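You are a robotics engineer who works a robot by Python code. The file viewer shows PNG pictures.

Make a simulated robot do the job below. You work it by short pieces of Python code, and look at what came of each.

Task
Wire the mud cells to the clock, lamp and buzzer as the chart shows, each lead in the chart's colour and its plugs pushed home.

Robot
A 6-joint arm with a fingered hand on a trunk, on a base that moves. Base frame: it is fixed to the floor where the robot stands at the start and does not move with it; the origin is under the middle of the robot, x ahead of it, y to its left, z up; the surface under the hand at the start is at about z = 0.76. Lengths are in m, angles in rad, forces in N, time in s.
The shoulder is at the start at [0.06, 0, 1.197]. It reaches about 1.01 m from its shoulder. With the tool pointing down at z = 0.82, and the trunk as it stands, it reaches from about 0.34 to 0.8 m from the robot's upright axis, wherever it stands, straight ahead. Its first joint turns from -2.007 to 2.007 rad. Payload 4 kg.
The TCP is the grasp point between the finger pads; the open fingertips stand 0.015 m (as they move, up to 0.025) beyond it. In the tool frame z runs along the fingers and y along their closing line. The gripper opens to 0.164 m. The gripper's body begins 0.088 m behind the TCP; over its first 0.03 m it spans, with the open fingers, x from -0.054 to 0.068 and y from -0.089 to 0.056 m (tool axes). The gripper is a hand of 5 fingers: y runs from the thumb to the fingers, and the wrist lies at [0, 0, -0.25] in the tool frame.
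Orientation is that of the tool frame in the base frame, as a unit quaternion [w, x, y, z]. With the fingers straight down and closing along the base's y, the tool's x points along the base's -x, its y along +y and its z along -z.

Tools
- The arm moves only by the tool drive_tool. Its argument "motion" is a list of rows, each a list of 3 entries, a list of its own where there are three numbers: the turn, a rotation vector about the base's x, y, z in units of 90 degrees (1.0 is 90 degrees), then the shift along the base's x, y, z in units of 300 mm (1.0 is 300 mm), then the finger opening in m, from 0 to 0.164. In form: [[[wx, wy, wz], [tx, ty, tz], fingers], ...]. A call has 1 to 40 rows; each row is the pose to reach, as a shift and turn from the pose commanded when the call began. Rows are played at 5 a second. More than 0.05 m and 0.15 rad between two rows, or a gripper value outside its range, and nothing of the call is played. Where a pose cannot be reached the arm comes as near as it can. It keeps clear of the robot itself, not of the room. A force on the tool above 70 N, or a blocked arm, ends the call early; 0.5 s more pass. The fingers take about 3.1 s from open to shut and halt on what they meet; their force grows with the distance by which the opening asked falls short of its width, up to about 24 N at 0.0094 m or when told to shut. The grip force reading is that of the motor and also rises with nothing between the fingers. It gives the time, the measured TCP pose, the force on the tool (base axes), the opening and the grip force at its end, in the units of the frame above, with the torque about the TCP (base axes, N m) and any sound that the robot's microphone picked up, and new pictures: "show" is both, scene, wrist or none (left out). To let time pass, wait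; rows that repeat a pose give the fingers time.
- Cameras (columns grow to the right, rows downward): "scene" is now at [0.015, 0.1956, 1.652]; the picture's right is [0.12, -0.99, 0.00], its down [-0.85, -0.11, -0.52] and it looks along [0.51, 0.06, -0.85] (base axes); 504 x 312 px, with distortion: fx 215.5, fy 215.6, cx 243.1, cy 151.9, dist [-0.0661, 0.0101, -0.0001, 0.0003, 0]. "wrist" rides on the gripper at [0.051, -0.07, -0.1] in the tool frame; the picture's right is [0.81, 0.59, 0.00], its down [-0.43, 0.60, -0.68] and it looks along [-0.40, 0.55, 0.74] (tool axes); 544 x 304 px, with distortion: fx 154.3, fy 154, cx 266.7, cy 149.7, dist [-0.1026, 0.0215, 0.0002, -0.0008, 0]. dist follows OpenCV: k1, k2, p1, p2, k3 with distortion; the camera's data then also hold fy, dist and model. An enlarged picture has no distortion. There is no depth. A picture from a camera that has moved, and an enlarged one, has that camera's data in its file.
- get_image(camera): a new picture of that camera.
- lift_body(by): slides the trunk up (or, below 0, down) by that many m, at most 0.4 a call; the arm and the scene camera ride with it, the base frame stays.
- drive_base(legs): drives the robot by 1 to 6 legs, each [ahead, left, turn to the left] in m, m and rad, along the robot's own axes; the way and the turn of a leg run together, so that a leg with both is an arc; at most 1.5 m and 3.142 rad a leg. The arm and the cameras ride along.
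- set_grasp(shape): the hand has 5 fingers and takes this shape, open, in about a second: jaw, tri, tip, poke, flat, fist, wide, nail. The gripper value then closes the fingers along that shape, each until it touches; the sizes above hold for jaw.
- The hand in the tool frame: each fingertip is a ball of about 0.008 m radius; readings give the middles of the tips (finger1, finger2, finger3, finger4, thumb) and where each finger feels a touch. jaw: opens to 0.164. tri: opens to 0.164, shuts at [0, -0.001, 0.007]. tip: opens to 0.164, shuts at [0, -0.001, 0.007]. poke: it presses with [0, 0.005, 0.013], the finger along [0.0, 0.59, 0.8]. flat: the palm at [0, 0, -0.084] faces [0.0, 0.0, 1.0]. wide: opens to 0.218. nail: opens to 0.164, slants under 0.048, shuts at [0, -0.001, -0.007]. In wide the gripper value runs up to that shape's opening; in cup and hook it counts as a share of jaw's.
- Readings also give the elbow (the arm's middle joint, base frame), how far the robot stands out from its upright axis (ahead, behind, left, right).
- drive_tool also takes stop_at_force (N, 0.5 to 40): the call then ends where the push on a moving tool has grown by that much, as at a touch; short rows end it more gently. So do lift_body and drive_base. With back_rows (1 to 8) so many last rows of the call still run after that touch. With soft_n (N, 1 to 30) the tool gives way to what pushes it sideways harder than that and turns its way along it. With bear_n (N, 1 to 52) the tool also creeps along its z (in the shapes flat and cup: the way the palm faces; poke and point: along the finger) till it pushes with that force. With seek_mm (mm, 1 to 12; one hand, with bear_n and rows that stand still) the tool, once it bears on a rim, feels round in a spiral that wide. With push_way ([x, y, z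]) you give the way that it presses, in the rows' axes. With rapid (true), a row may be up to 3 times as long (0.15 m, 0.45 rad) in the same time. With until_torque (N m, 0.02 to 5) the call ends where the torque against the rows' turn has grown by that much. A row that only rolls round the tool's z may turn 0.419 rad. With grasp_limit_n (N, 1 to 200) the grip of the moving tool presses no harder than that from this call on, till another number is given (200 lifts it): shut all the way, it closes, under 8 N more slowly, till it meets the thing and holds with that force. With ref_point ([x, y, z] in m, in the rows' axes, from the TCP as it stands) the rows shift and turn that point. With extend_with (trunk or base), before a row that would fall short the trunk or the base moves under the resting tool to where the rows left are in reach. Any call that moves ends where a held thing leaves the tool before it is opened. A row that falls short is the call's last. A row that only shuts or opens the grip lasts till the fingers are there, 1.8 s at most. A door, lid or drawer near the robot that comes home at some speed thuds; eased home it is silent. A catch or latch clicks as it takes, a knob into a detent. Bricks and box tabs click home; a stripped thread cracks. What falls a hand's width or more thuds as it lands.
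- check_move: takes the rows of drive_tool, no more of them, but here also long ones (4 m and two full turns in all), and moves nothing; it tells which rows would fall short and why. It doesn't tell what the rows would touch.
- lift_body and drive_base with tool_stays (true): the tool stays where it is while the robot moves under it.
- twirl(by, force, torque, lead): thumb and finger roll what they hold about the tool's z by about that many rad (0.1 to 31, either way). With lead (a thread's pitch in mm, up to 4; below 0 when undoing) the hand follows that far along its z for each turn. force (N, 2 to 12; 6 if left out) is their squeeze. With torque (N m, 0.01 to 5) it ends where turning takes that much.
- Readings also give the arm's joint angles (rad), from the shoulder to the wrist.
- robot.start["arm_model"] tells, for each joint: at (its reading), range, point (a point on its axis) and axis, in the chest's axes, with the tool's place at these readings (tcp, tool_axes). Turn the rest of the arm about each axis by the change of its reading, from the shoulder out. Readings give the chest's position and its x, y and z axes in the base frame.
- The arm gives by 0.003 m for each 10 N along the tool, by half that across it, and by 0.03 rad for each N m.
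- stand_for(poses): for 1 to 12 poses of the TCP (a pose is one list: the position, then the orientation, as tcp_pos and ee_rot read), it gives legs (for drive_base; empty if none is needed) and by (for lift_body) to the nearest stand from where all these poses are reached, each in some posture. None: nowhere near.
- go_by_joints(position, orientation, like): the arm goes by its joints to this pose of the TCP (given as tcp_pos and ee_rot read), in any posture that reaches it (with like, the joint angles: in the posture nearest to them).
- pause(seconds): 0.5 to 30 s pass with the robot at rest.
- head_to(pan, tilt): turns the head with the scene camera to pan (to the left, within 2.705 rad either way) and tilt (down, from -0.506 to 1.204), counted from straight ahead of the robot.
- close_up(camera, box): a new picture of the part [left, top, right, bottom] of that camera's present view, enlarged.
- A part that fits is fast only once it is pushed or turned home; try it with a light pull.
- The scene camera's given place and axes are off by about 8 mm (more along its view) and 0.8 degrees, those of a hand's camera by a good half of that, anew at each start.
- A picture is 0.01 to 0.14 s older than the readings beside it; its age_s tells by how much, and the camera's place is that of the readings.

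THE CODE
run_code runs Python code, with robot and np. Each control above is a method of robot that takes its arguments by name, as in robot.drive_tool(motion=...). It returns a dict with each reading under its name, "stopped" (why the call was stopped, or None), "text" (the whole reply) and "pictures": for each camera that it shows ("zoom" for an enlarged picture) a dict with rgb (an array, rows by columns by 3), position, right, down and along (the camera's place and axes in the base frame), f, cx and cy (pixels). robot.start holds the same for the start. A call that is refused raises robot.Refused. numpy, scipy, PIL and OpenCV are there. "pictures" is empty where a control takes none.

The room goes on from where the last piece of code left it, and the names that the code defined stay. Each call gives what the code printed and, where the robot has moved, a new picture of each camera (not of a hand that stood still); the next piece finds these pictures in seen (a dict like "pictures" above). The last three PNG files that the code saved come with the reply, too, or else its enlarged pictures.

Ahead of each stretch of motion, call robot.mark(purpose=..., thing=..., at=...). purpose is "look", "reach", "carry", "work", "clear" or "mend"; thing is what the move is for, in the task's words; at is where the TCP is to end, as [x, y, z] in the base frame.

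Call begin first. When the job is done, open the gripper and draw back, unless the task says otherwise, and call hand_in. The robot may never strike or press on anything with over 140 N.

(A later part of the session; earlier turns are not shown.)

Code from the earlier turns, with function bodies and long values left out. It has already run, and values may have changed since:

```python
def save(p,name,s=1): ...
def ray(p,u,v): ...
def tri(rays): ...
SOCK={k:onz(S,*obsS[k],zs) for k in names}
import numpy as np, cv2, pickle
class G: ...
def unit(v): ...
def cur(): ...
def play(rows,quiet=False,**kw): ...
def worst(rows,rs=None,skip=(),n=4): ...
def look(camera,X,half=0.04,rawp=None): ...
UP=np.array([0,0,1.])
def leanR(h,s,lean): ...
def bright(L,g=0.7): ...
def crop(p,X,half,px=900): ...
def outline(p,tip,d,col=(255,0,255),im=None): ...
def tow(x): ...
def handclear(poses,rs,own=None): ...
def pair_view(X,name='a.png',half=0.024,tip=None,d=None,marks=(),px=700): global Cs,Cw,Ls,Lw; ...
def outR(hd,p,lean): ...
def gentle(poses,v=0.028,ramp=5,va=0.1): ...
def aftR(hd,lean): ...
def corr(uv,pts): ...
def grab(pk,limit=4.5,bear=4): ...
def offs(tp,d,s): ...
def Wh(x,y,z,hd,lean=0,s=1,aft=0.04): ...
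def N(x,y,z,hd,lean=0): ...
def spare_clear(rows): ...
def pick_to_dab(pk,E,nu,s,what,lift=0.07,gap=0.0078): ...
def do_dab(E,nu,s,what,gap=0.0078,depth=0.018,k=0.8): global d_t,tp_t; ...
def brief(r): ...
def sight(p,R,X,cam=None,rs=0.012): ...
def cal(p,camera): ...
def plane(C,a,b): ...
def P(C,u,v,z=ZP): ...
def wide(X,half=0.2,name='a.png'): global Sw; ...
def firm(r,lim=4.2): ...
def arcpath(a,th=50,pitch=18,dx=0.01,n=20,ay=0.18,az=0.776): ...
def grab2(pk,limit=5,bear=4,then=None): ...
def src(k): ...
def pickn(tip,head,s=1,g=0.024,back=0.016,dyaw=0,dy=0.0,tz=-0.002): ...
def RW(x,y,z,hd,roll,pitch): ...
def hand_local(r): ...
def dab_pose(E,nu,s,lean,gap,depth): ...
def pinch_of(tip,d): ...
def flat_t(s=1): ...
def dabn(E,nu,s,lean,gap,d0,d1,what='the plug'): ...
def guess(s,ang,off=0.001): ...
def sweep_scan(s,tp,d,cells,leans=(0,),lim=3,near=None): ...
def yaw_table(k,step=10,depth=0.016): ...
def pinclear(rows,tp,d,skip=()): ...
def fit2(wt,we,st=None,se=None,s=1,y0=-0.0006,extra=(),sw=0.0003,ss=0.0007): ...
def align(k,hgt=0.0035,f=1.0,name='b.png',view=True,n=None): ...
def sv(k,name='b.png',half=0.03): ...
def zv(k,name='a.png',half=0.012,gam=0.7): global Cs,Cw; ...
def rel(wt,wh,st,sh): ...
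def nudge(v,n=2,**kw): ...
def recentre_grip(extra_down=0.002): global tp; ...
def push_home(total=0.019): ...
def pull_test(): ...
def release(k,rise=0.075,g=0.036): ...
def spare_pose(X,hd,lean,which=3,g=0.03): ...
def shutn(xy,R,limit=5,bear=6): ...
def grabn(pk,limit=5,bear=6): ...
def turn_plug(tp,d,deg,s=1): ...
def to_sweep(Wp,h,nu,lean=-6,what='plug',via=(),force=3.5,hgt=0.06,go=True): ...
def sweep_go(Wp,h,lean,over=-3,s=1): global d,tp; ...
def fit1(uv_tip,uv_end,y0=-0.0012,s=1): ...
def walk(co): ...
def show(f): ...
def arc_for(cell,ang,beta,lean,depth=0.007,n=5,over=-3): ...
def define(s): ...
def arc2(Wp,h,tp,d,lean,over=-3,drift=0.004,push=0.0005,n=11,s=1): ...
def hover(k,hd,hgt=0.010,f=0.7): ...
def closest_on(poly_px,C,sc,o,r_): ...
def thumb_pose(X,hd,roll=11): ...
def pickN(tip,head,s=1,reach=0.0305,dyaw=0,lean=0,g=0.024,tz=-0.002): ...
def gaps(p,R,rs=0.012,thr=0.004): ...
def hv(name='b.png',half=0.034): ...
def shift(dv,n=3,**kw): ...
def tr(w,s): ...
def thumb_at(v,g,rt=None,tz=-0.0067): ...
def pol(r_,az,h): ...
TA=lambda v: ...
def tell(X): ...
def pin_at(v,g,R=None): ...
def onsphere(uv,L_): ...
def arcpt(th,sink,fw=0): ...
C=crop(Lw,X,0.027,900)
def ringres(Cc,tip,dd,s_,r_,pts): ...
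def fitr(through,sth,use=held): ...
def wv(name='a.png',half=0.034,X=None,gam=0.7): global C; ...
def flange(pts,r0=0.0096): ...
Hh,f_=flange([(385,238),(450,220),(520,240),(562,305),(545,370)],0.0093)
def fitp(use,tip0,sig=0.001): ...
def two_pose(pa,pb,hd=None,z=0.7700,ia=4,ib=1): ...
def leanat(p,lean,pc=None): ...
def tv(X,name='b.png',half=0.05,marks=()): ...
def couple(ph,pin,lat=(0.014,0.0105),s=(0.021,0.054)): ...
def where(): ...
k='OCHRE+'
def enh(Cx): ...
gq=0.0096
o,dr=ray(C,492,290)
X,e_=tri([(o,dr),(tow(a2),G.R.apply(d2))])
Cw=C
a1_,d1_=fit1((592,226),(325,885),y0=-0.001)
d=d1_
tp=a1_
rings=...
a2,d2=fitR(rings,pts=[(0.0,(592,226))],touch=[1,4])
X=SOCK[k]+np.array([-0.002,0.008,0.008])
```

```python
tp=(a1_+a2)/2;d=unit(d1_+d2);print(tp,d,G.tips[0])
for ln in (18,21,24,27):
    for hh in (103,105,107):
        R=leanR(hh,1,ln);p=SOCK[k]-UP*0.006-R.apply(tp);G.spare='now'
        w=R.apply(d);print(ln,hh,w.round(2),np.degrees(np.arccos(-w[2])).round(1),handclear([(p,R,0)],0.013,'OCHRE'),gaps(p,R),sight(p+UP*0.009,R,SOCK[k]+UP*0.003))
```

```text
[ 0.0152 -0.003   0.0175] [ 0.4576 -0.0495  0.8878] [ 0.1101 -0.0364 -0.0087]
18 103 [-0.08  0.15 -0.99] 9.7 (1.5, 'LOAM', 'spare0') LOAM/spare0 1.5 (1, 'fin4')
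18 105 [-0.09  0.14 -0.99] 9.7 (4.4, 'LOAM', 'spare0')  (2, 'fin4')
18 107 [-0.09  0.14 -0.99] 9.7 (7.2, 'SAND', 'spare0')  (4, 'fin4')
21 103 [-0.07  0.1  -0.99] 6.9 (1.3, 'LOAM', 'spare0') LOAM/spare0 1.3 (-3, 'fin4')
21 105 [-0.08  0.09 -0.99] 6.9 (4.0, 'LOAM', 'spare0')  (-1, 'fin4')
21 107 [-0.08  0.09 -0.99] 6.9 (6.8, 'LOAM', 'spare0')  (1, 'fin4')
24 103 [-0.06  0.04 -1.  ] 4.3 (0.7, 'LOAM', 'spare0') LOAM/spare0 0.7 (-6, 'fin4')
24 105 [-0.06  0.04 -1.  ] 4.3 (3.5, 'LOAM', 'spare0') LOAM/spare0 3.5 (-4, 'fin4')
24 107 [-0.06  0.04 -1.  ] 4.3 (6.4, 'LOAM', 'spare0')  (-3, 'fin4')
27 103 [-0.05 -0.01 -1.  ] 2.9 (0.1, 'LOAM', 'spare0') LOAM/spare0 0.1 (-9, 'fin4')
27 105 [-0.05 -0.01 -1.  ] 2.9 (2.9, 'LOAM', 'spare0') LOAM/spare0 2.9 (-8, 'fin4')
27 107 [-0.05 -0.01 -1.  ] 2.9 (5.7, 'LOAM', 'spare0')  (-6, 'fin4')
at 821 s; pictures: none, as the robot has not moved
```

```python
define('''
def tip_to(X,R,g,n=5,arch=0.0,hold=1,go=True,**kw):
    """the pin's tip goes to X while the hand turns to R"""
    a=cur();t0=a[0]+a[1].apply(tp);sl=Slerp([0,1],Rot.concatenate([a[1],R]));rows=[]
    for u in np.linspace(0,1,n+1)[1:]:
        t=t0+(X-t0)*u+UP*arch*np.sin(np.pi*u);rows.append((t-sl(u).apply(tp),sl(u),g))
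    G.spare='now';w=worst(rows,rs=0.013);print('   ',w[:2])
    if not go or w[0][0]<0.5: print('NOT MOVED');return None
    return play(rows+[rows[-1]]*hold,**kw)
''')
off=cur()[0]-G.p;print(off)
robot.mark(purpose='mend',thing='red plug back over OCHRE+',at=[0.595,0.142,0.847])
r=tip_to(Hh+off+UP*0.003,leanR(107,1,20),gq,n=6,arch=0.003,stop_at_force=5)
zv(k,'b.png');wv()
```

```text
[0.0008 0.0004 0.0019]
    [(7.4, 'LOAM', 'spare0', 5), (7.6, 'SAND', 'spare0', 5)]
822.5  tcp [0.5921, 0.1406, 0.8479] F [-0.4, -0.3, -0.4] gap 0.0094 0.1 touch [None, [0.0058, 0.0036, -0.0037], None, None, [0.002, -0.0071, -0.0061]]  j [-0.43, 0.54, 1.77, -0.44, 0.92, 0.42]
    off target mm [-1.5  0.4  0.3] deg [ 0.18 -0.07 -0.23]
at 824 s; pictures: scene, wrist, b.png, a.png
```

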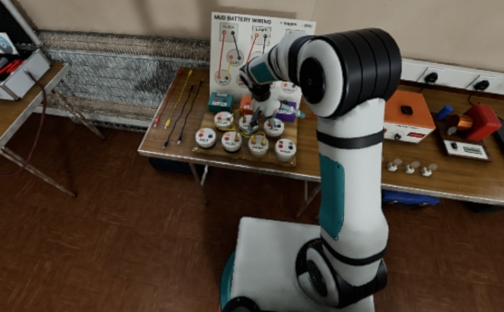

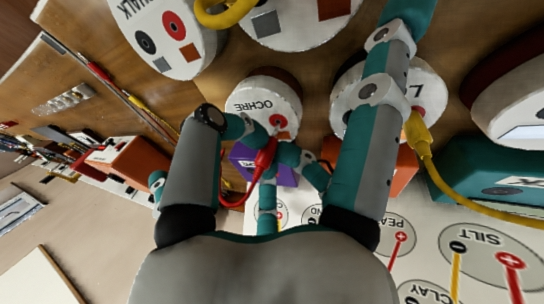

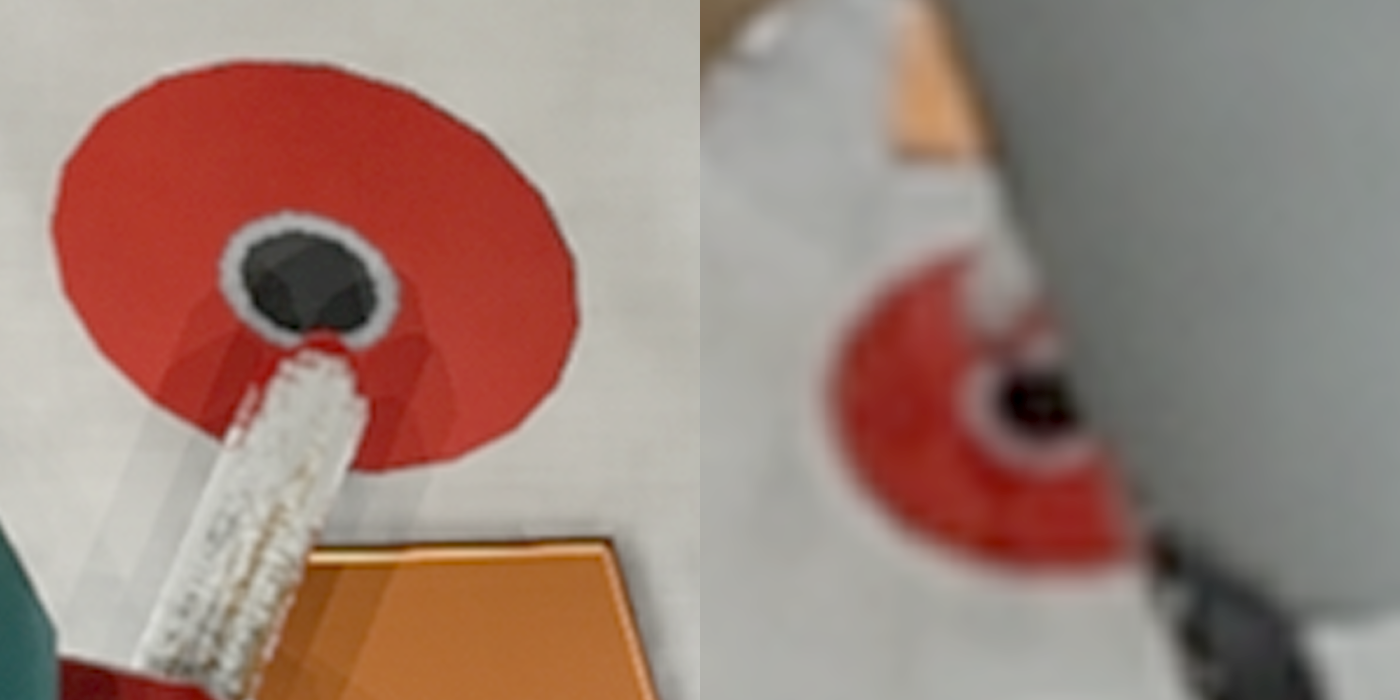

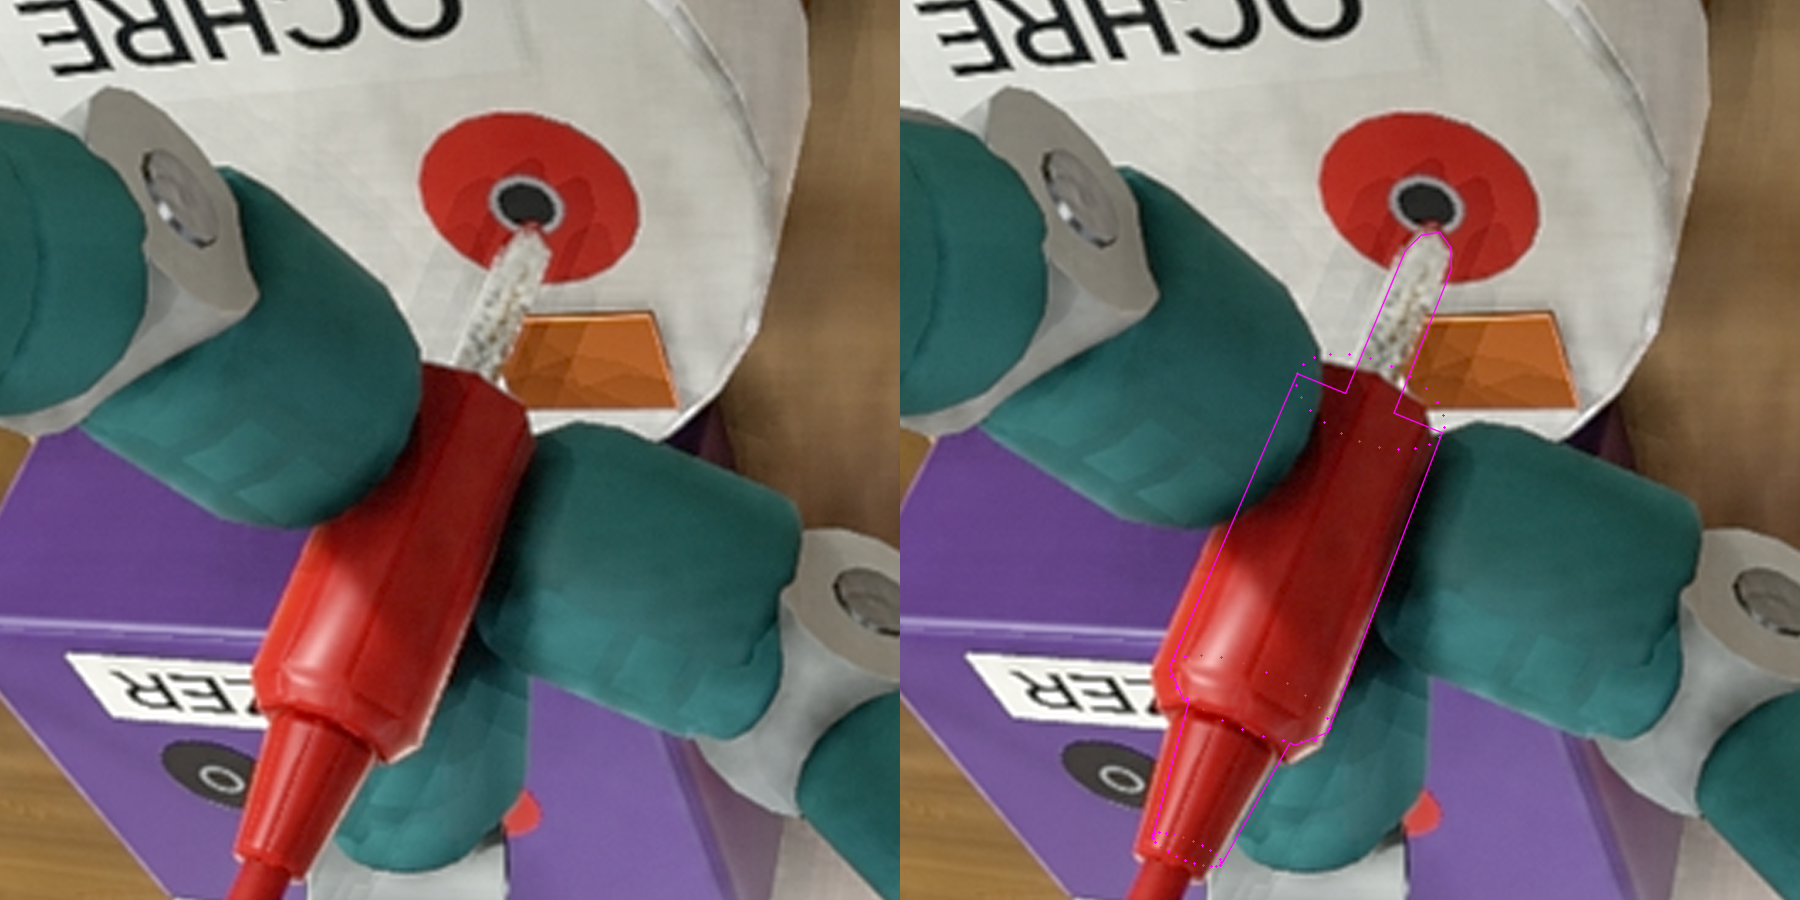

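```python
e1=rel((327,331),(308,282),(993,348),(1040,405))
Hw=P(Cw,308,282,0.821);o,dr=ray(Cw,327,331)
for h in (1,2,3,4,5,6,7): print(h,((o+dr*((0.821+h*1e-3-o[2])/dr[2])-Hw)*1000).round(1))
print((Hw-SOCK[k])*1000,(tow(tp)-Hw)*1000)
save(enh(Cw),'a.png')
```

```text
tip - hole mm [-1.57  2.49  4.93] miss 0.28 model [-1.2  0.2  5.2]
1 [1.4 0.5 1. ]
2 [0.6 1.  2. ]
3 [-0.3  1.6  3. ]
4 [-1.1  2.1  4. ]
5 [-2.   2.6  5. ]
6 [-2.9  3.1  6. ]
7 [-3.7  3.6  7. ]
[ 0.3046 -2.0559 -0.0477] [-1.4135  2.8978  5.2353]
at 824 s; pictures: a.png
```

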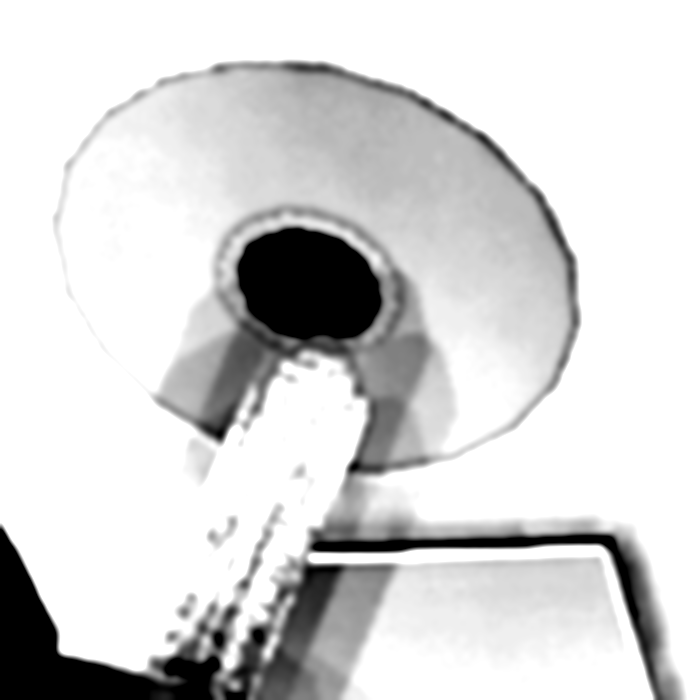

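```python
robot.mark(purpose='carry',thing='red plug into OCHRE+',at=[0.594,0.138,0.838])
a=cur();dv=np.array([1.4,-2.3,-4.0])*1e-3
b=(a[0]+dv,a[1],gq)
r=play([(a[0]+dv*[0.8,0.8,0.4],a[1],gq),b,b],stop_at_force=3)
zv(k,'b.png')
```

```text
825.1  tcp [0.5942, 0.138, 0.842] F [-0.6, -0.3, -0.5] gap 0.0095 0.1 touch [None, [0.0063, 0.0037, -0.0043], None, None, [0.0017, -0.0082, -0.0066]]  j [-0.43, 0.55, 1.77, -0.44, 0.92, 0.42]
    off target mm [-0.8  0.1 -1.6] deg [ 0.17 -0.06 -0.14]
at 825 s; pictures: scene, wrist, b.png
```

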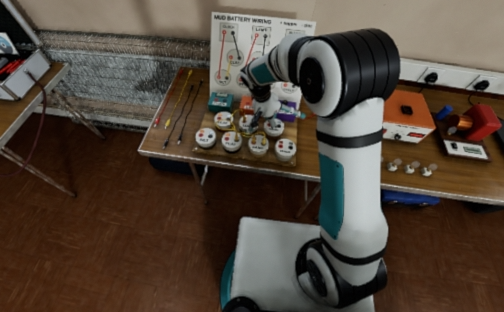

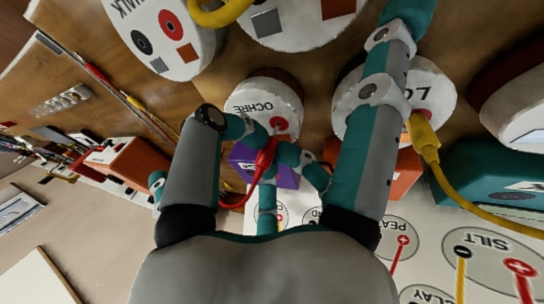

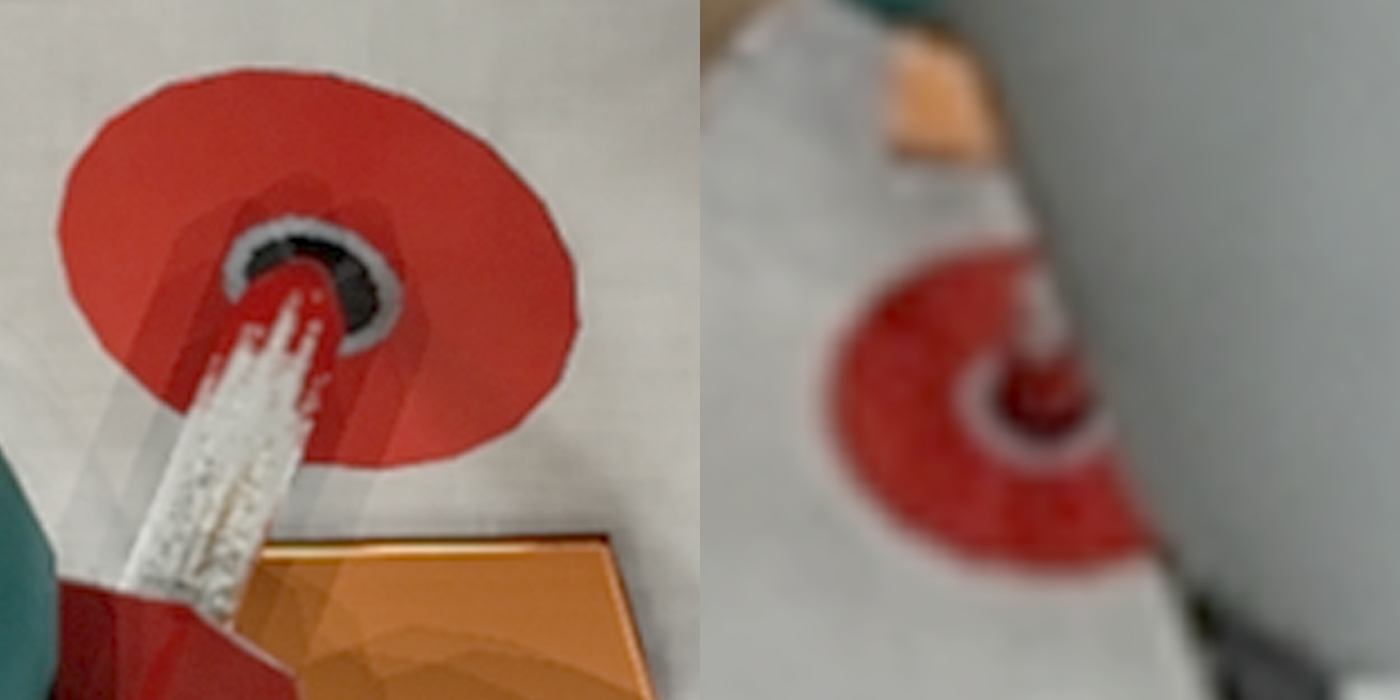

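```python
e1=rel((305,260),(312,286),(1046,408),(1040,405))
a=cur();w=G.R.apply(d);print(w)
side=np.array([0.0005,0.0004,0])
rows=[(a[0]+side+w*s_*0.6+(-UP)*s_*0.4,a[1],gq) for s_ in (0.001,0.0025,0.0045,0.0065,0.0065,0.0065)]
r=play(rows,stop_at_force=3);print(r.get('mean force'))
zv(k,'b.png');wv()
```

```text
tip - hole mm [-0.14 -0.32 -0.63] miss 0.41 model [ 0.9 -2.4 -0.7]
[-0.083   0.1094 -0.9905]
826.8  tcp [0.5943, 0.1392, 0.8359] F [0.0, 0.0, 0.9] gap 0.0097 0.0 touch [None, [0.0037, 0.0048, -0.0074], None, None, [0.0004, -0.0078, -0.0077]]  j [-0.43, 0.56, 1.77, -0.44, 0.91, 0.42]
    off target mm [-0.8  0.4 -1.3] deg [ 0.15 -0.05 -0.05]
[-0.26, 0.1, 1.03]
at 827 s; pictures: scene, wrist, b.png, a.png
```

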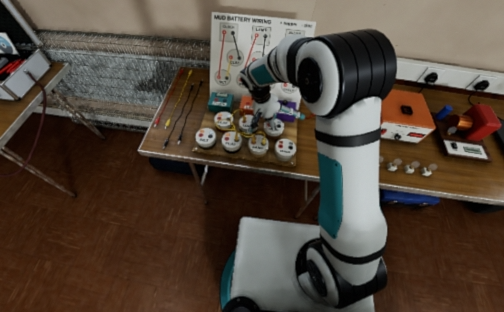

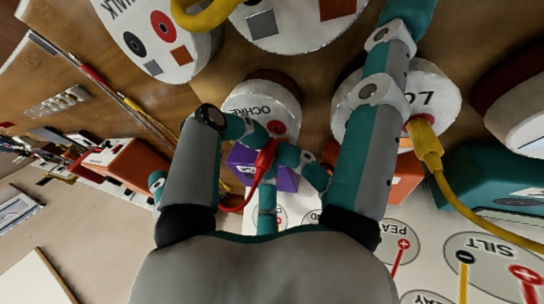

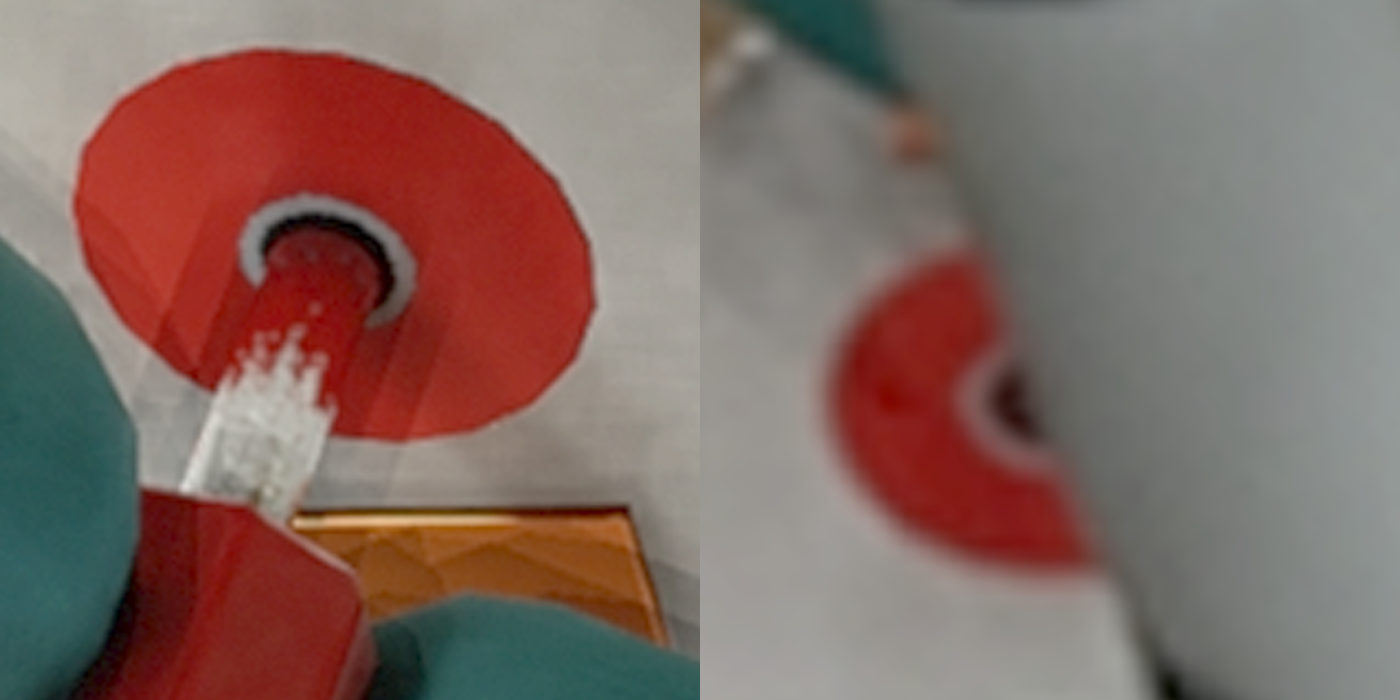

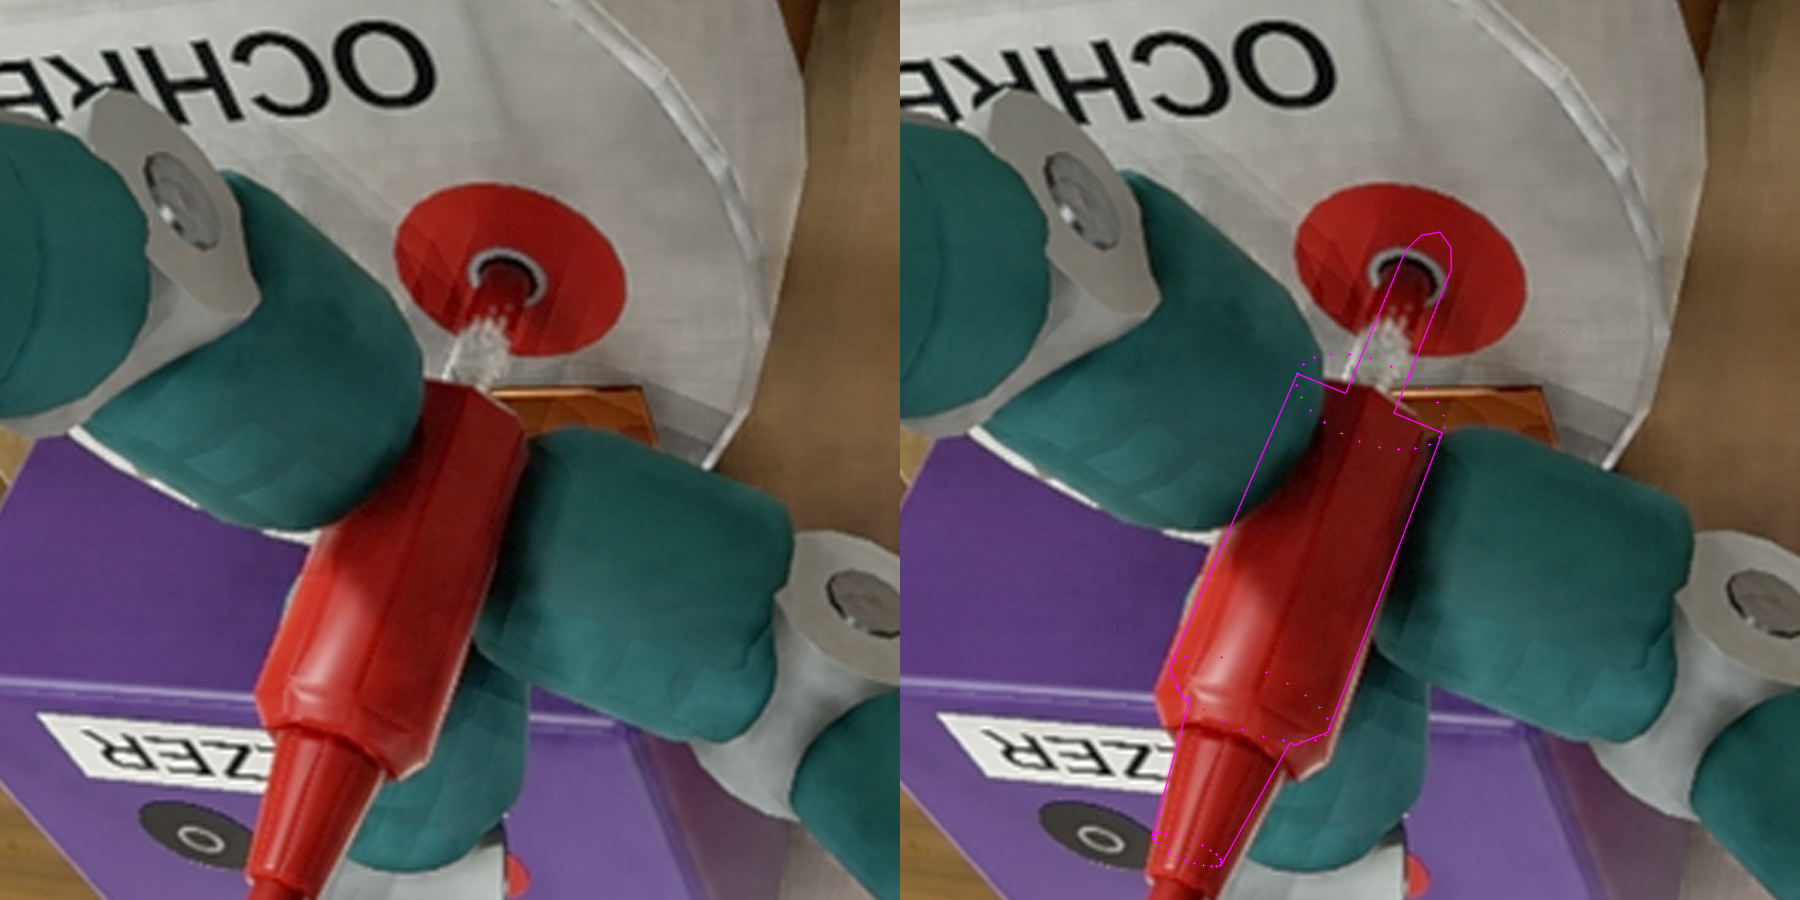

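```python
a=cur();robot.mark(purpose='work',thing='push the plug into OCHRE+',at=[float(v) for v in a[0]-UP*0.005])
sd=np.array([-0.0012,0.0016,0])
rows=[(a[0],a[1],0.0)]+[(a[0]+sd*min(1,f*1.5)-UP*0.0055*f,a[1],0.0) for f in (0.3,0.65,1,1,1)]
G.spare='now';print(worst(rows,rs=0.013))
r=play(rows,stop_at_force=9,grasp_limit_n=10);print(r.get('mean force'),G.tips.round(4))
wv()
```

```text
[(5.6, 'LOAM', 'spare0', 0), (6.8, 'OCHRE', 'tip1', 3), (7.9, 'SAND', 'spare0', 1), (16.6, 'plug LOAM-', 'fin1', 3)]
828.5  tcp [0.5918, 0.1401, 0.8304] F [-0.7, -0.5, 3.0] gap 0.006 9.6 touch [None, [0.0057, 0.0034, -0.0074], [0.0, 0.0012, -0.0097], None, [0.0011, -0.0069, -0.0098]]  j [-0.43, 0.57, 1.77, -0.44, 0.9, 0.43]
    off target mm [-2.1 -0.3 -1.3] deg [ 0.17 -0.06 -0.14]
[0.07, -0.23, 2.42] [[ 0.0979 -0.0329  0.0011]
 [ 0.0062  0.0101 -0.0079]
 [-0.0047  0.0054 -0.0077]
 [-0.096  -0.0318  0.0025]
 [-0.0001 -0.0126 -0.0081]]
at 829 s; pictures: scene, wrist, a.png
```

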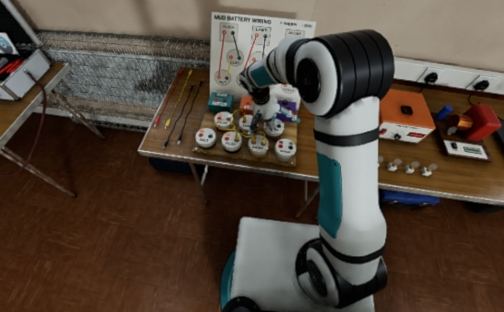

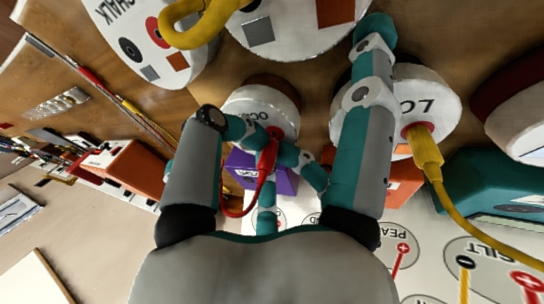

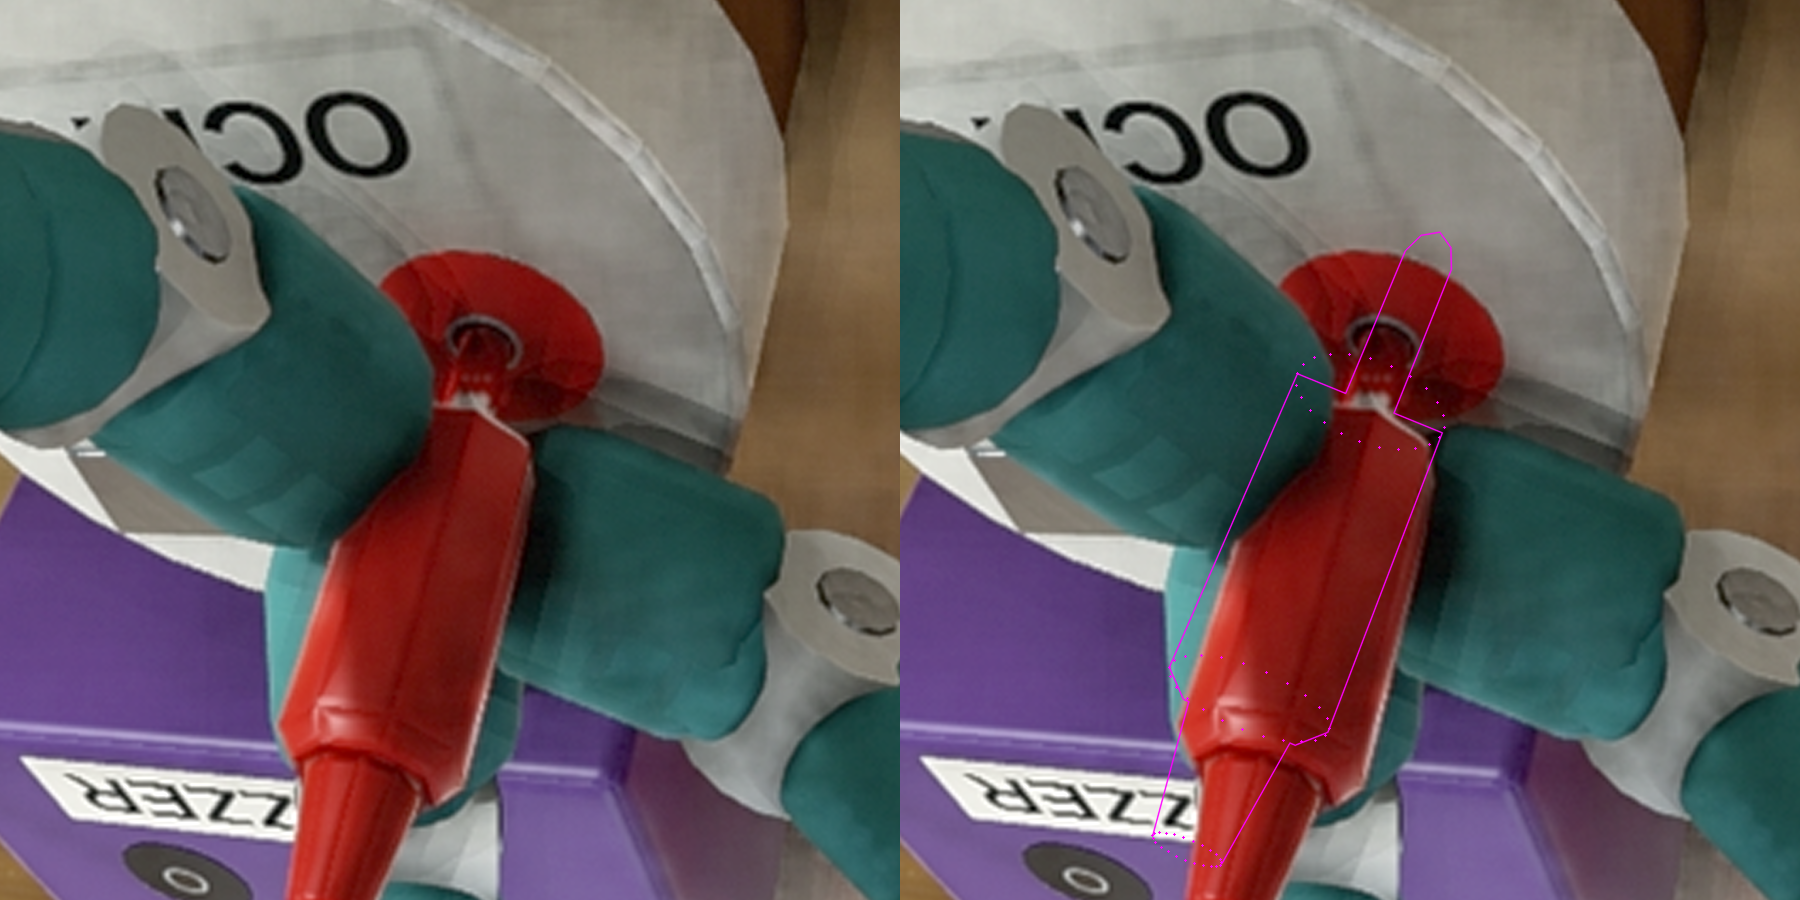

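```python
wv('a.png') if False else None
C=crop(bright(look('wrist',SOCK[k]+UP*0.02,0.05),0.7),SOCK[k]+UP*0.022,0.04,900);save(C['rgb'],'a.png')
```

```text
at 829 s; pictures: a.png
```

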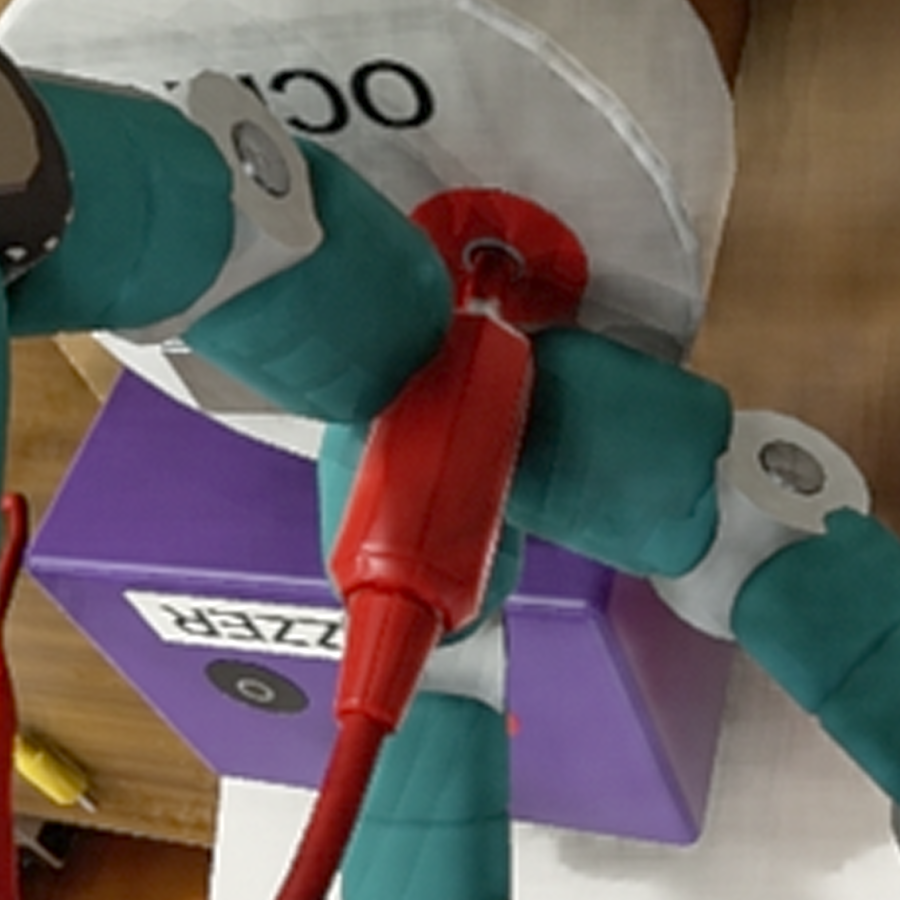

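```python
pa_,ax=fitH({'sh':[(331,568),(476,612)],'bb':[(347,594),(441,620),(395,590)],'be':[(336,710),(394,729),(365,711)],'bot':[(532,345),(483,315)]},rim=[(412,213),(480,188),(545,205),(588,270),(570,315)],depth=0.008);q,s_=where()
```

```text
hole [-1.6 -0.8 -0. ] [ 0.1  0.   0.3 -0.4  0.5]
depth 6.9 lean 2.8 toward 15.0 axis [0.046 0.013 0.999] rms 0.54
axis at the tips (tool) [ 5.2 -2.7 -7.8] reach 21.9
at 829 s; pictures: b.png
```

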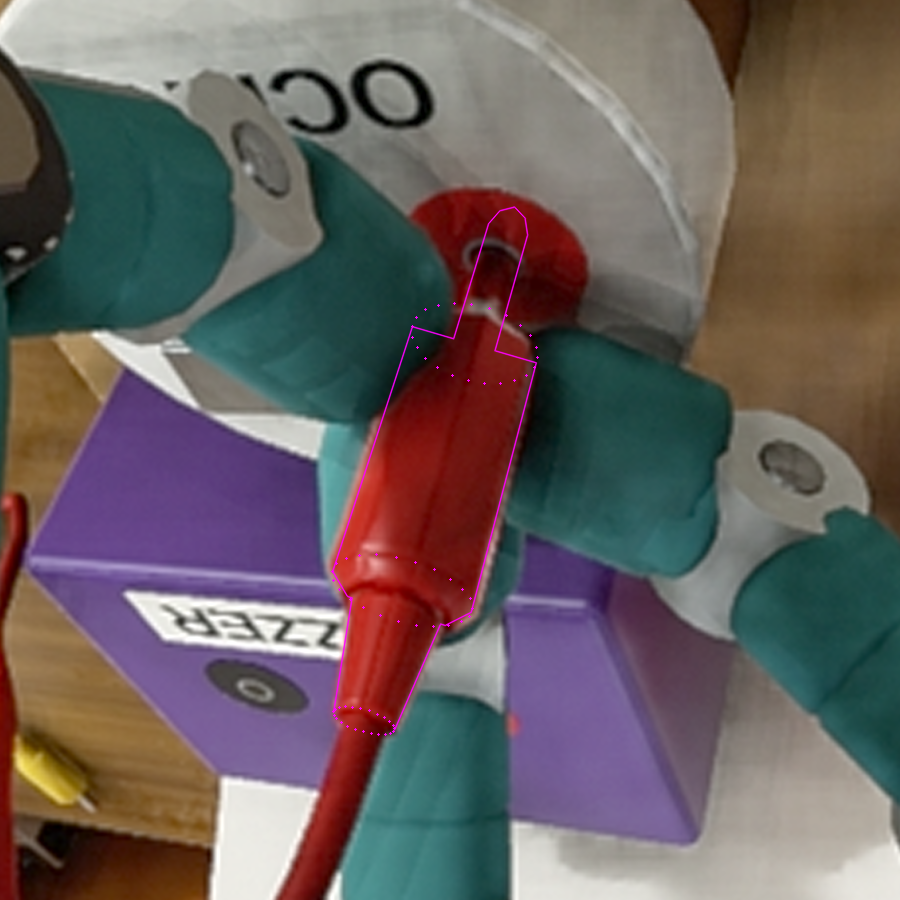

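```python
define('''
def end_scan(hs,lns=(0,),z=0.016):
    pc=np.array([0,-0.001,G.tz]);G.spare='hard';o=[]
    for h in hs:
        for ln in lns:
            R=leanR(h,1,ln);w=handclear([(SOCK[k]+UP*z-R.apply(pc),R,0)],0.012,None);o.append('%d/%+d: %.0f(%s,%s)'%(h,ln,*w))
    G.spare='now';print(' | '.join(o))
''')
end_scan(range(98,114,2),(0,-3))
```

```text
98/+0: -3(LOAM,spare0) | 98/-3: 1(LOAM,spare0) | 100/+0: -0(LOAM,spare0) | 100/-3: 3(LOAM,spare0) | 102/+0: 2(LOAM,spare0) | 102/-3: 5(LOAM,spare0) | 104/+0: 5(LOAM,spare0) | 104/-3: 7(OCHRE,tip2) | 106/+0: 8(OCHRE,tip1) | 106/-3: 7(OCHRE,tip2) | 108/+0: 8(OCHRE,tip1) | 108/-3: 7(OCHRE,tip2) | 110/+0: 6(SAND,spare0) | 110/-3: 7(OCHRE,tip2) | 112/+0: 3(SAND,spare0) | 112/-3: 6(SAND,spare0)
at 829 s; pictures: none, as the robot has not moved
```

```python
define('''
def upright(hd,zz,g=0.024,n=4,fwd=0.0):
    """opens a little and takes the pinch to zz mm over the hole, the hand upright"""
    a=cur();pc=np.array([0,-0.001,-0.0076]);R=downR(hd)
    c0=a[0]+a[1].apply(pc);c1=Hc+ax*(zz/1000)+hvec(hd)*fwd;sl=Slerp([0,1],Rot.concatenate([a[1],R]));rows=[(a[0],a[1],g)]
    for u in np.linspace(0,1,n+1)[1:]:
        c=c0+(c1-c0)*min(1,u*1.4);rows.append((c-sl(u).apply(pc),sl(u),g))
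    G.spare='out';w=worst(rows[1:],rs=g/2+0.0076);G.spare='now';print('   from',((c0-Hc)*1000).round(1),w[:2])
    robot.mark(purpose='reach',thing='upper body of the plug in '+k.replace('-','−'),at=[float(v) for v in rows[-1][0]])
    r=play(rows+[rows[-1]],stop_at_force=8)
    pv();return r
''')
define('''
def pv(name='a.png'):
    global C
    X=SOCK[k]+G.ow+UP*0.022;C=crop(bright(look('wrist',X,0.05),0.7),X,0.04,900);save(C['rgb'],name)
''')
r=upright(107,28.5)
```

```text
from [ 3.7 -3.8 16.5] [(8.9, 'PEAT', 'spare0', 1), (10.7, 'OCHRE', 'tip1', 0)]
830.8  tcp [0.5903, 0.1482, 0.8428] F [0.1, 0.4, -0.9] gap 0.0248 0.1 touch None  j [-0.29, 0.52, 1.78, 0.0, 0.85, -0.01]
    off target mm [-0.5  1.2 -0.3] deg [ 0.07  0.09 -0.17]
at 831 s; pictures: scene, wrist, a.png
```

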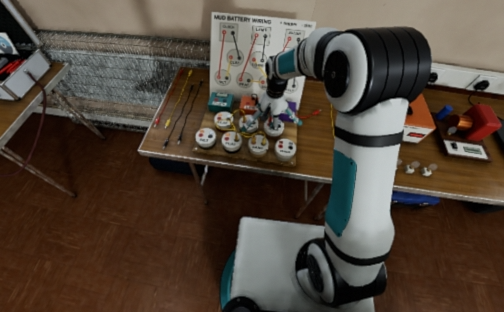

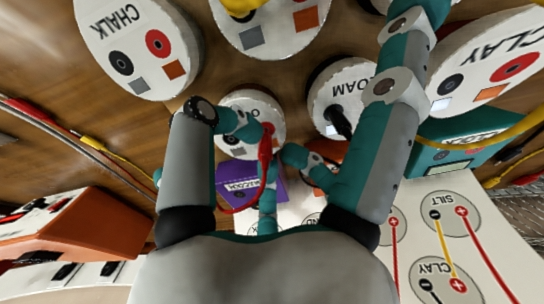

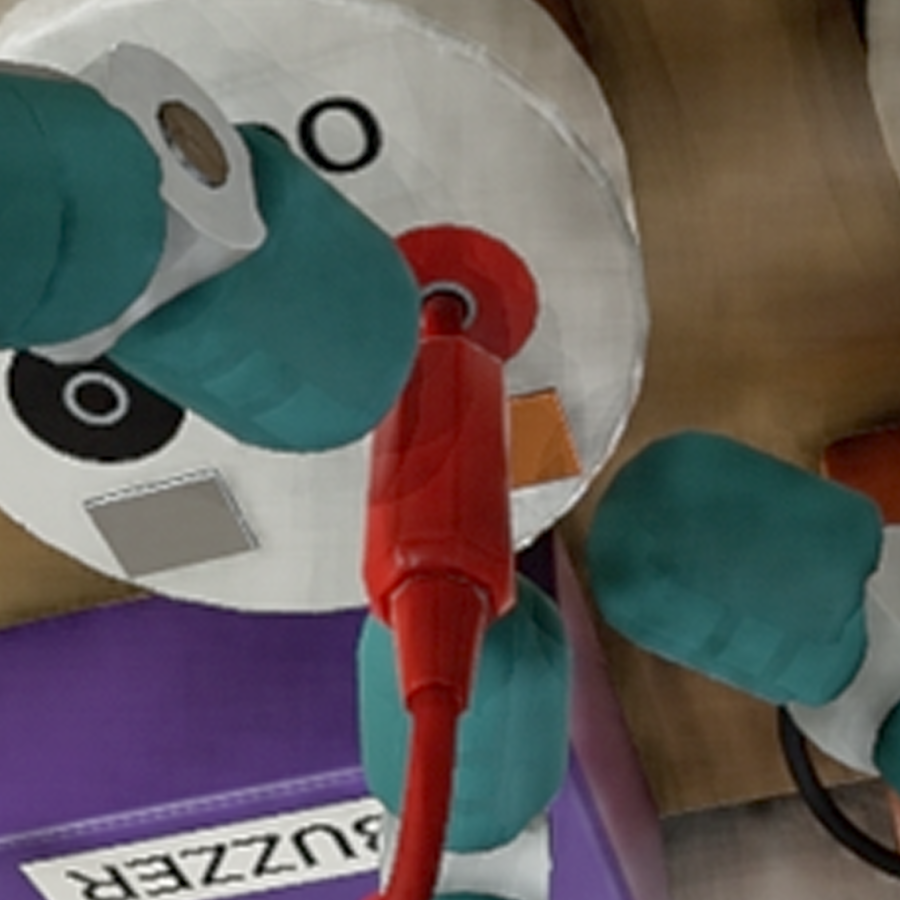

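```python
pa_,ax=fitH({'sh':[(363,575),(514,590)],'bb':[(391,605),(488,610),(440,577)],'be':[(405,702),(467,706),(436,686)],'bot':[(502,368),(455,337)]},rim=[(398,238),(450,225),(510,248),(538,300),(515,352)],depth=0.008);q,s_=where()
```

```text
hole [-0.3  0.  -0. ] [-0.3  0.1  0.   0.  -0.2]
depth 6.4 lean 4.2 toward -22.0 axis [ 0.068 -0.028  0.997] rms 0.5
axis at the tips (tool) [-1.9 -1.3 -7.8] reach 36.1
at 831 s; pictures: b.png
```

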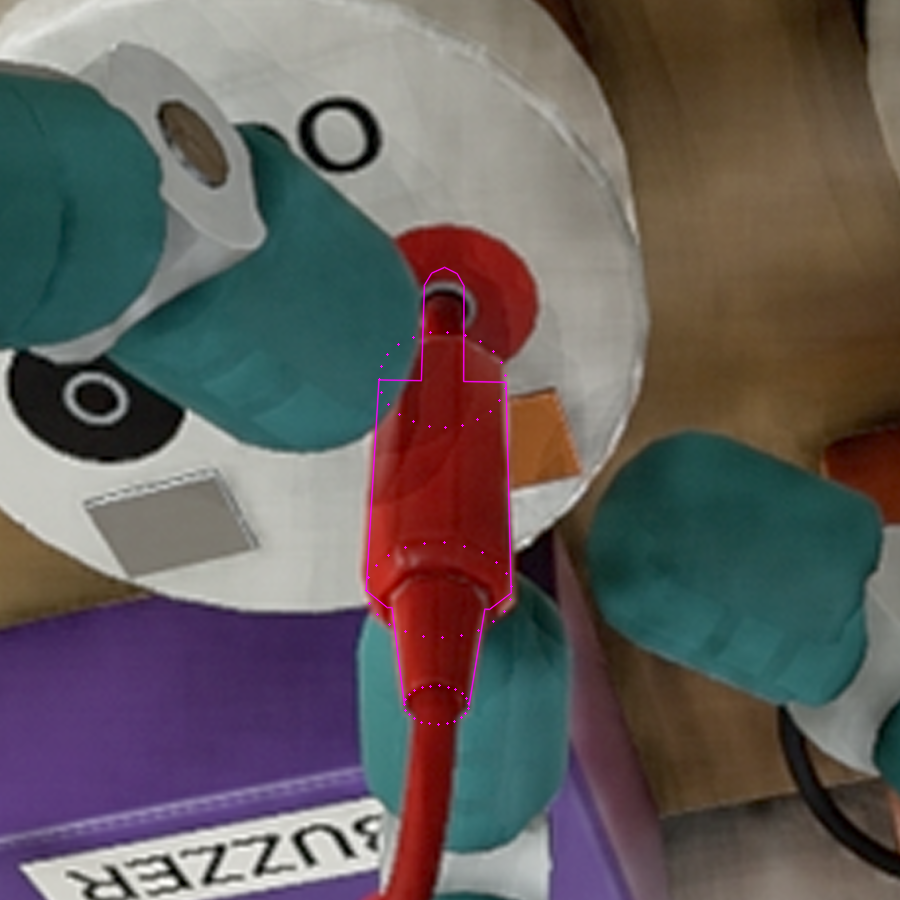

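```python
robot.mark(purpose='work',thing='push the plug home in OCHRE+',at=[0.588,0.147,0.829])
good=shut_on(q);print(good,G.tips[[1,2,4]].round(4))
if good:
    r=press(0.0135,0,grip=20,stop=16)
pv()
```

```text
832.6  tcp [0.5893, 0.1457, 0.8412] F [-0.5, 0.7, -0.5] gap 0.0087 6.3 touch [None, [0.0045, 0.0062, -0.0079], [-0.0027, 0.0047, -0.008], None, [0.0012, -0.0059, -0.0069]]  j [-0.28, 0.52, 1.78, 0.0, 0.84, -0.02]
    off target mm [-1.8  0.6 -1.9] deg [ 0.07  0.09 -0.17]
   to the axis [-2.   0.9  0. ]
833.7  tcp [0.5886, 0.1462, 0.84] F [0.5, 0.1, 1.8] gap 0.0089 8.2 touch [None, [0.0037, 0.0062, -0.0073], [-0.0027, 0.0049, -0.0079], None, [0.0004, -0.006, -0.0067]]  j [-0.28, 0.52, 1.79, 0.0, 0.84, -0.01]
    off target mm [-0.4  0.1 -0.1] deg [ 0.07  0.09 -0.17]
True [[ 0.008   0.0104 -0.0078]
 [-0.0066  0.01   -0.0082]
 [ 0.     -0.0126 -0.0079]]
835.8  tcp [0.5884, 0.1453, 0.8289] F [-1.6, 0.0, 9.2] gap 0.0094 19.9 touch [None, [0.0043, 0.0063, -0.0064], [-0.0046, 0.0053, -0.0061], None, [0.0015, -0.0066, -0.0039]] HEARD snap j [-0.28, 0.54, 1.79, 0.0, 0.81, -0.01]
    off target mm [-0.6 -0.8  2.3] deg [ 0.07  0.09 -0.17]
   tips over the socket [ 2.8 15.7 15.1  2.9 15.6] None
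at 836 s; pictures: scene, wrist, a.png
```

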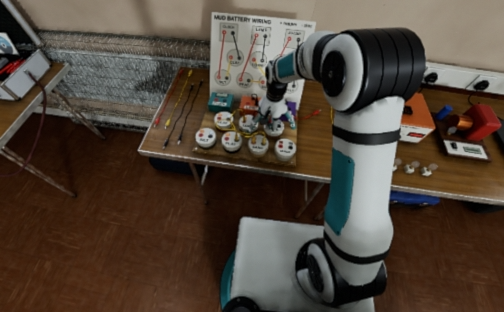

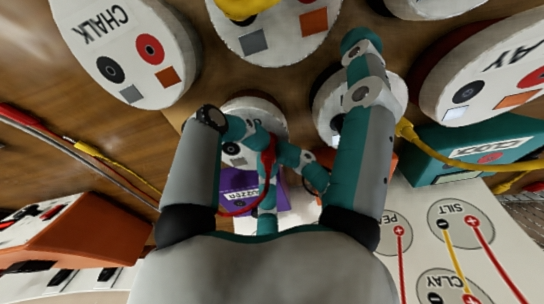

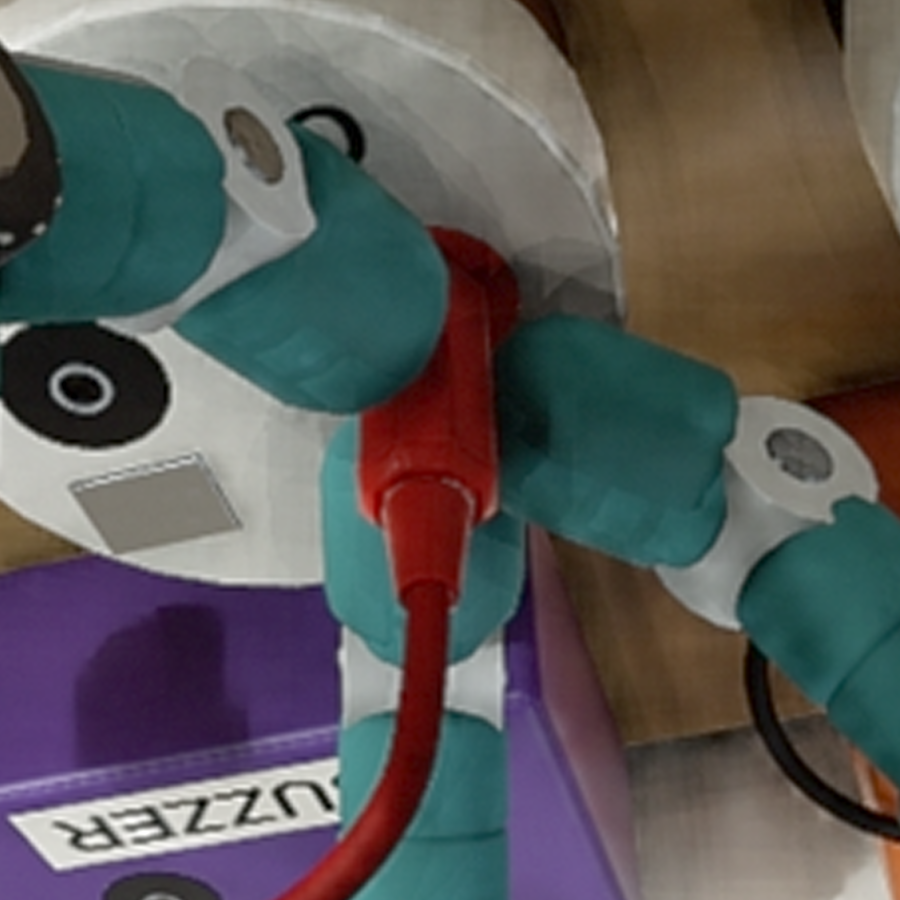

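```python
f=pull3(want=1.3)
r=reseat(0.008)
wide((0.68,-0.06,0.77),0.14)
```

```text
pull (up, Fz, rose) [(3.7, 0.4, -1.1), (4.7, 0.1, -0.8), (5.7, -0.3, 0.3), (6.7, -1.3, 0.9)] None
   reseat [-1.44, -1.02, 6.2] None
at 841 s; pictures: scene, wrist, a.png
```

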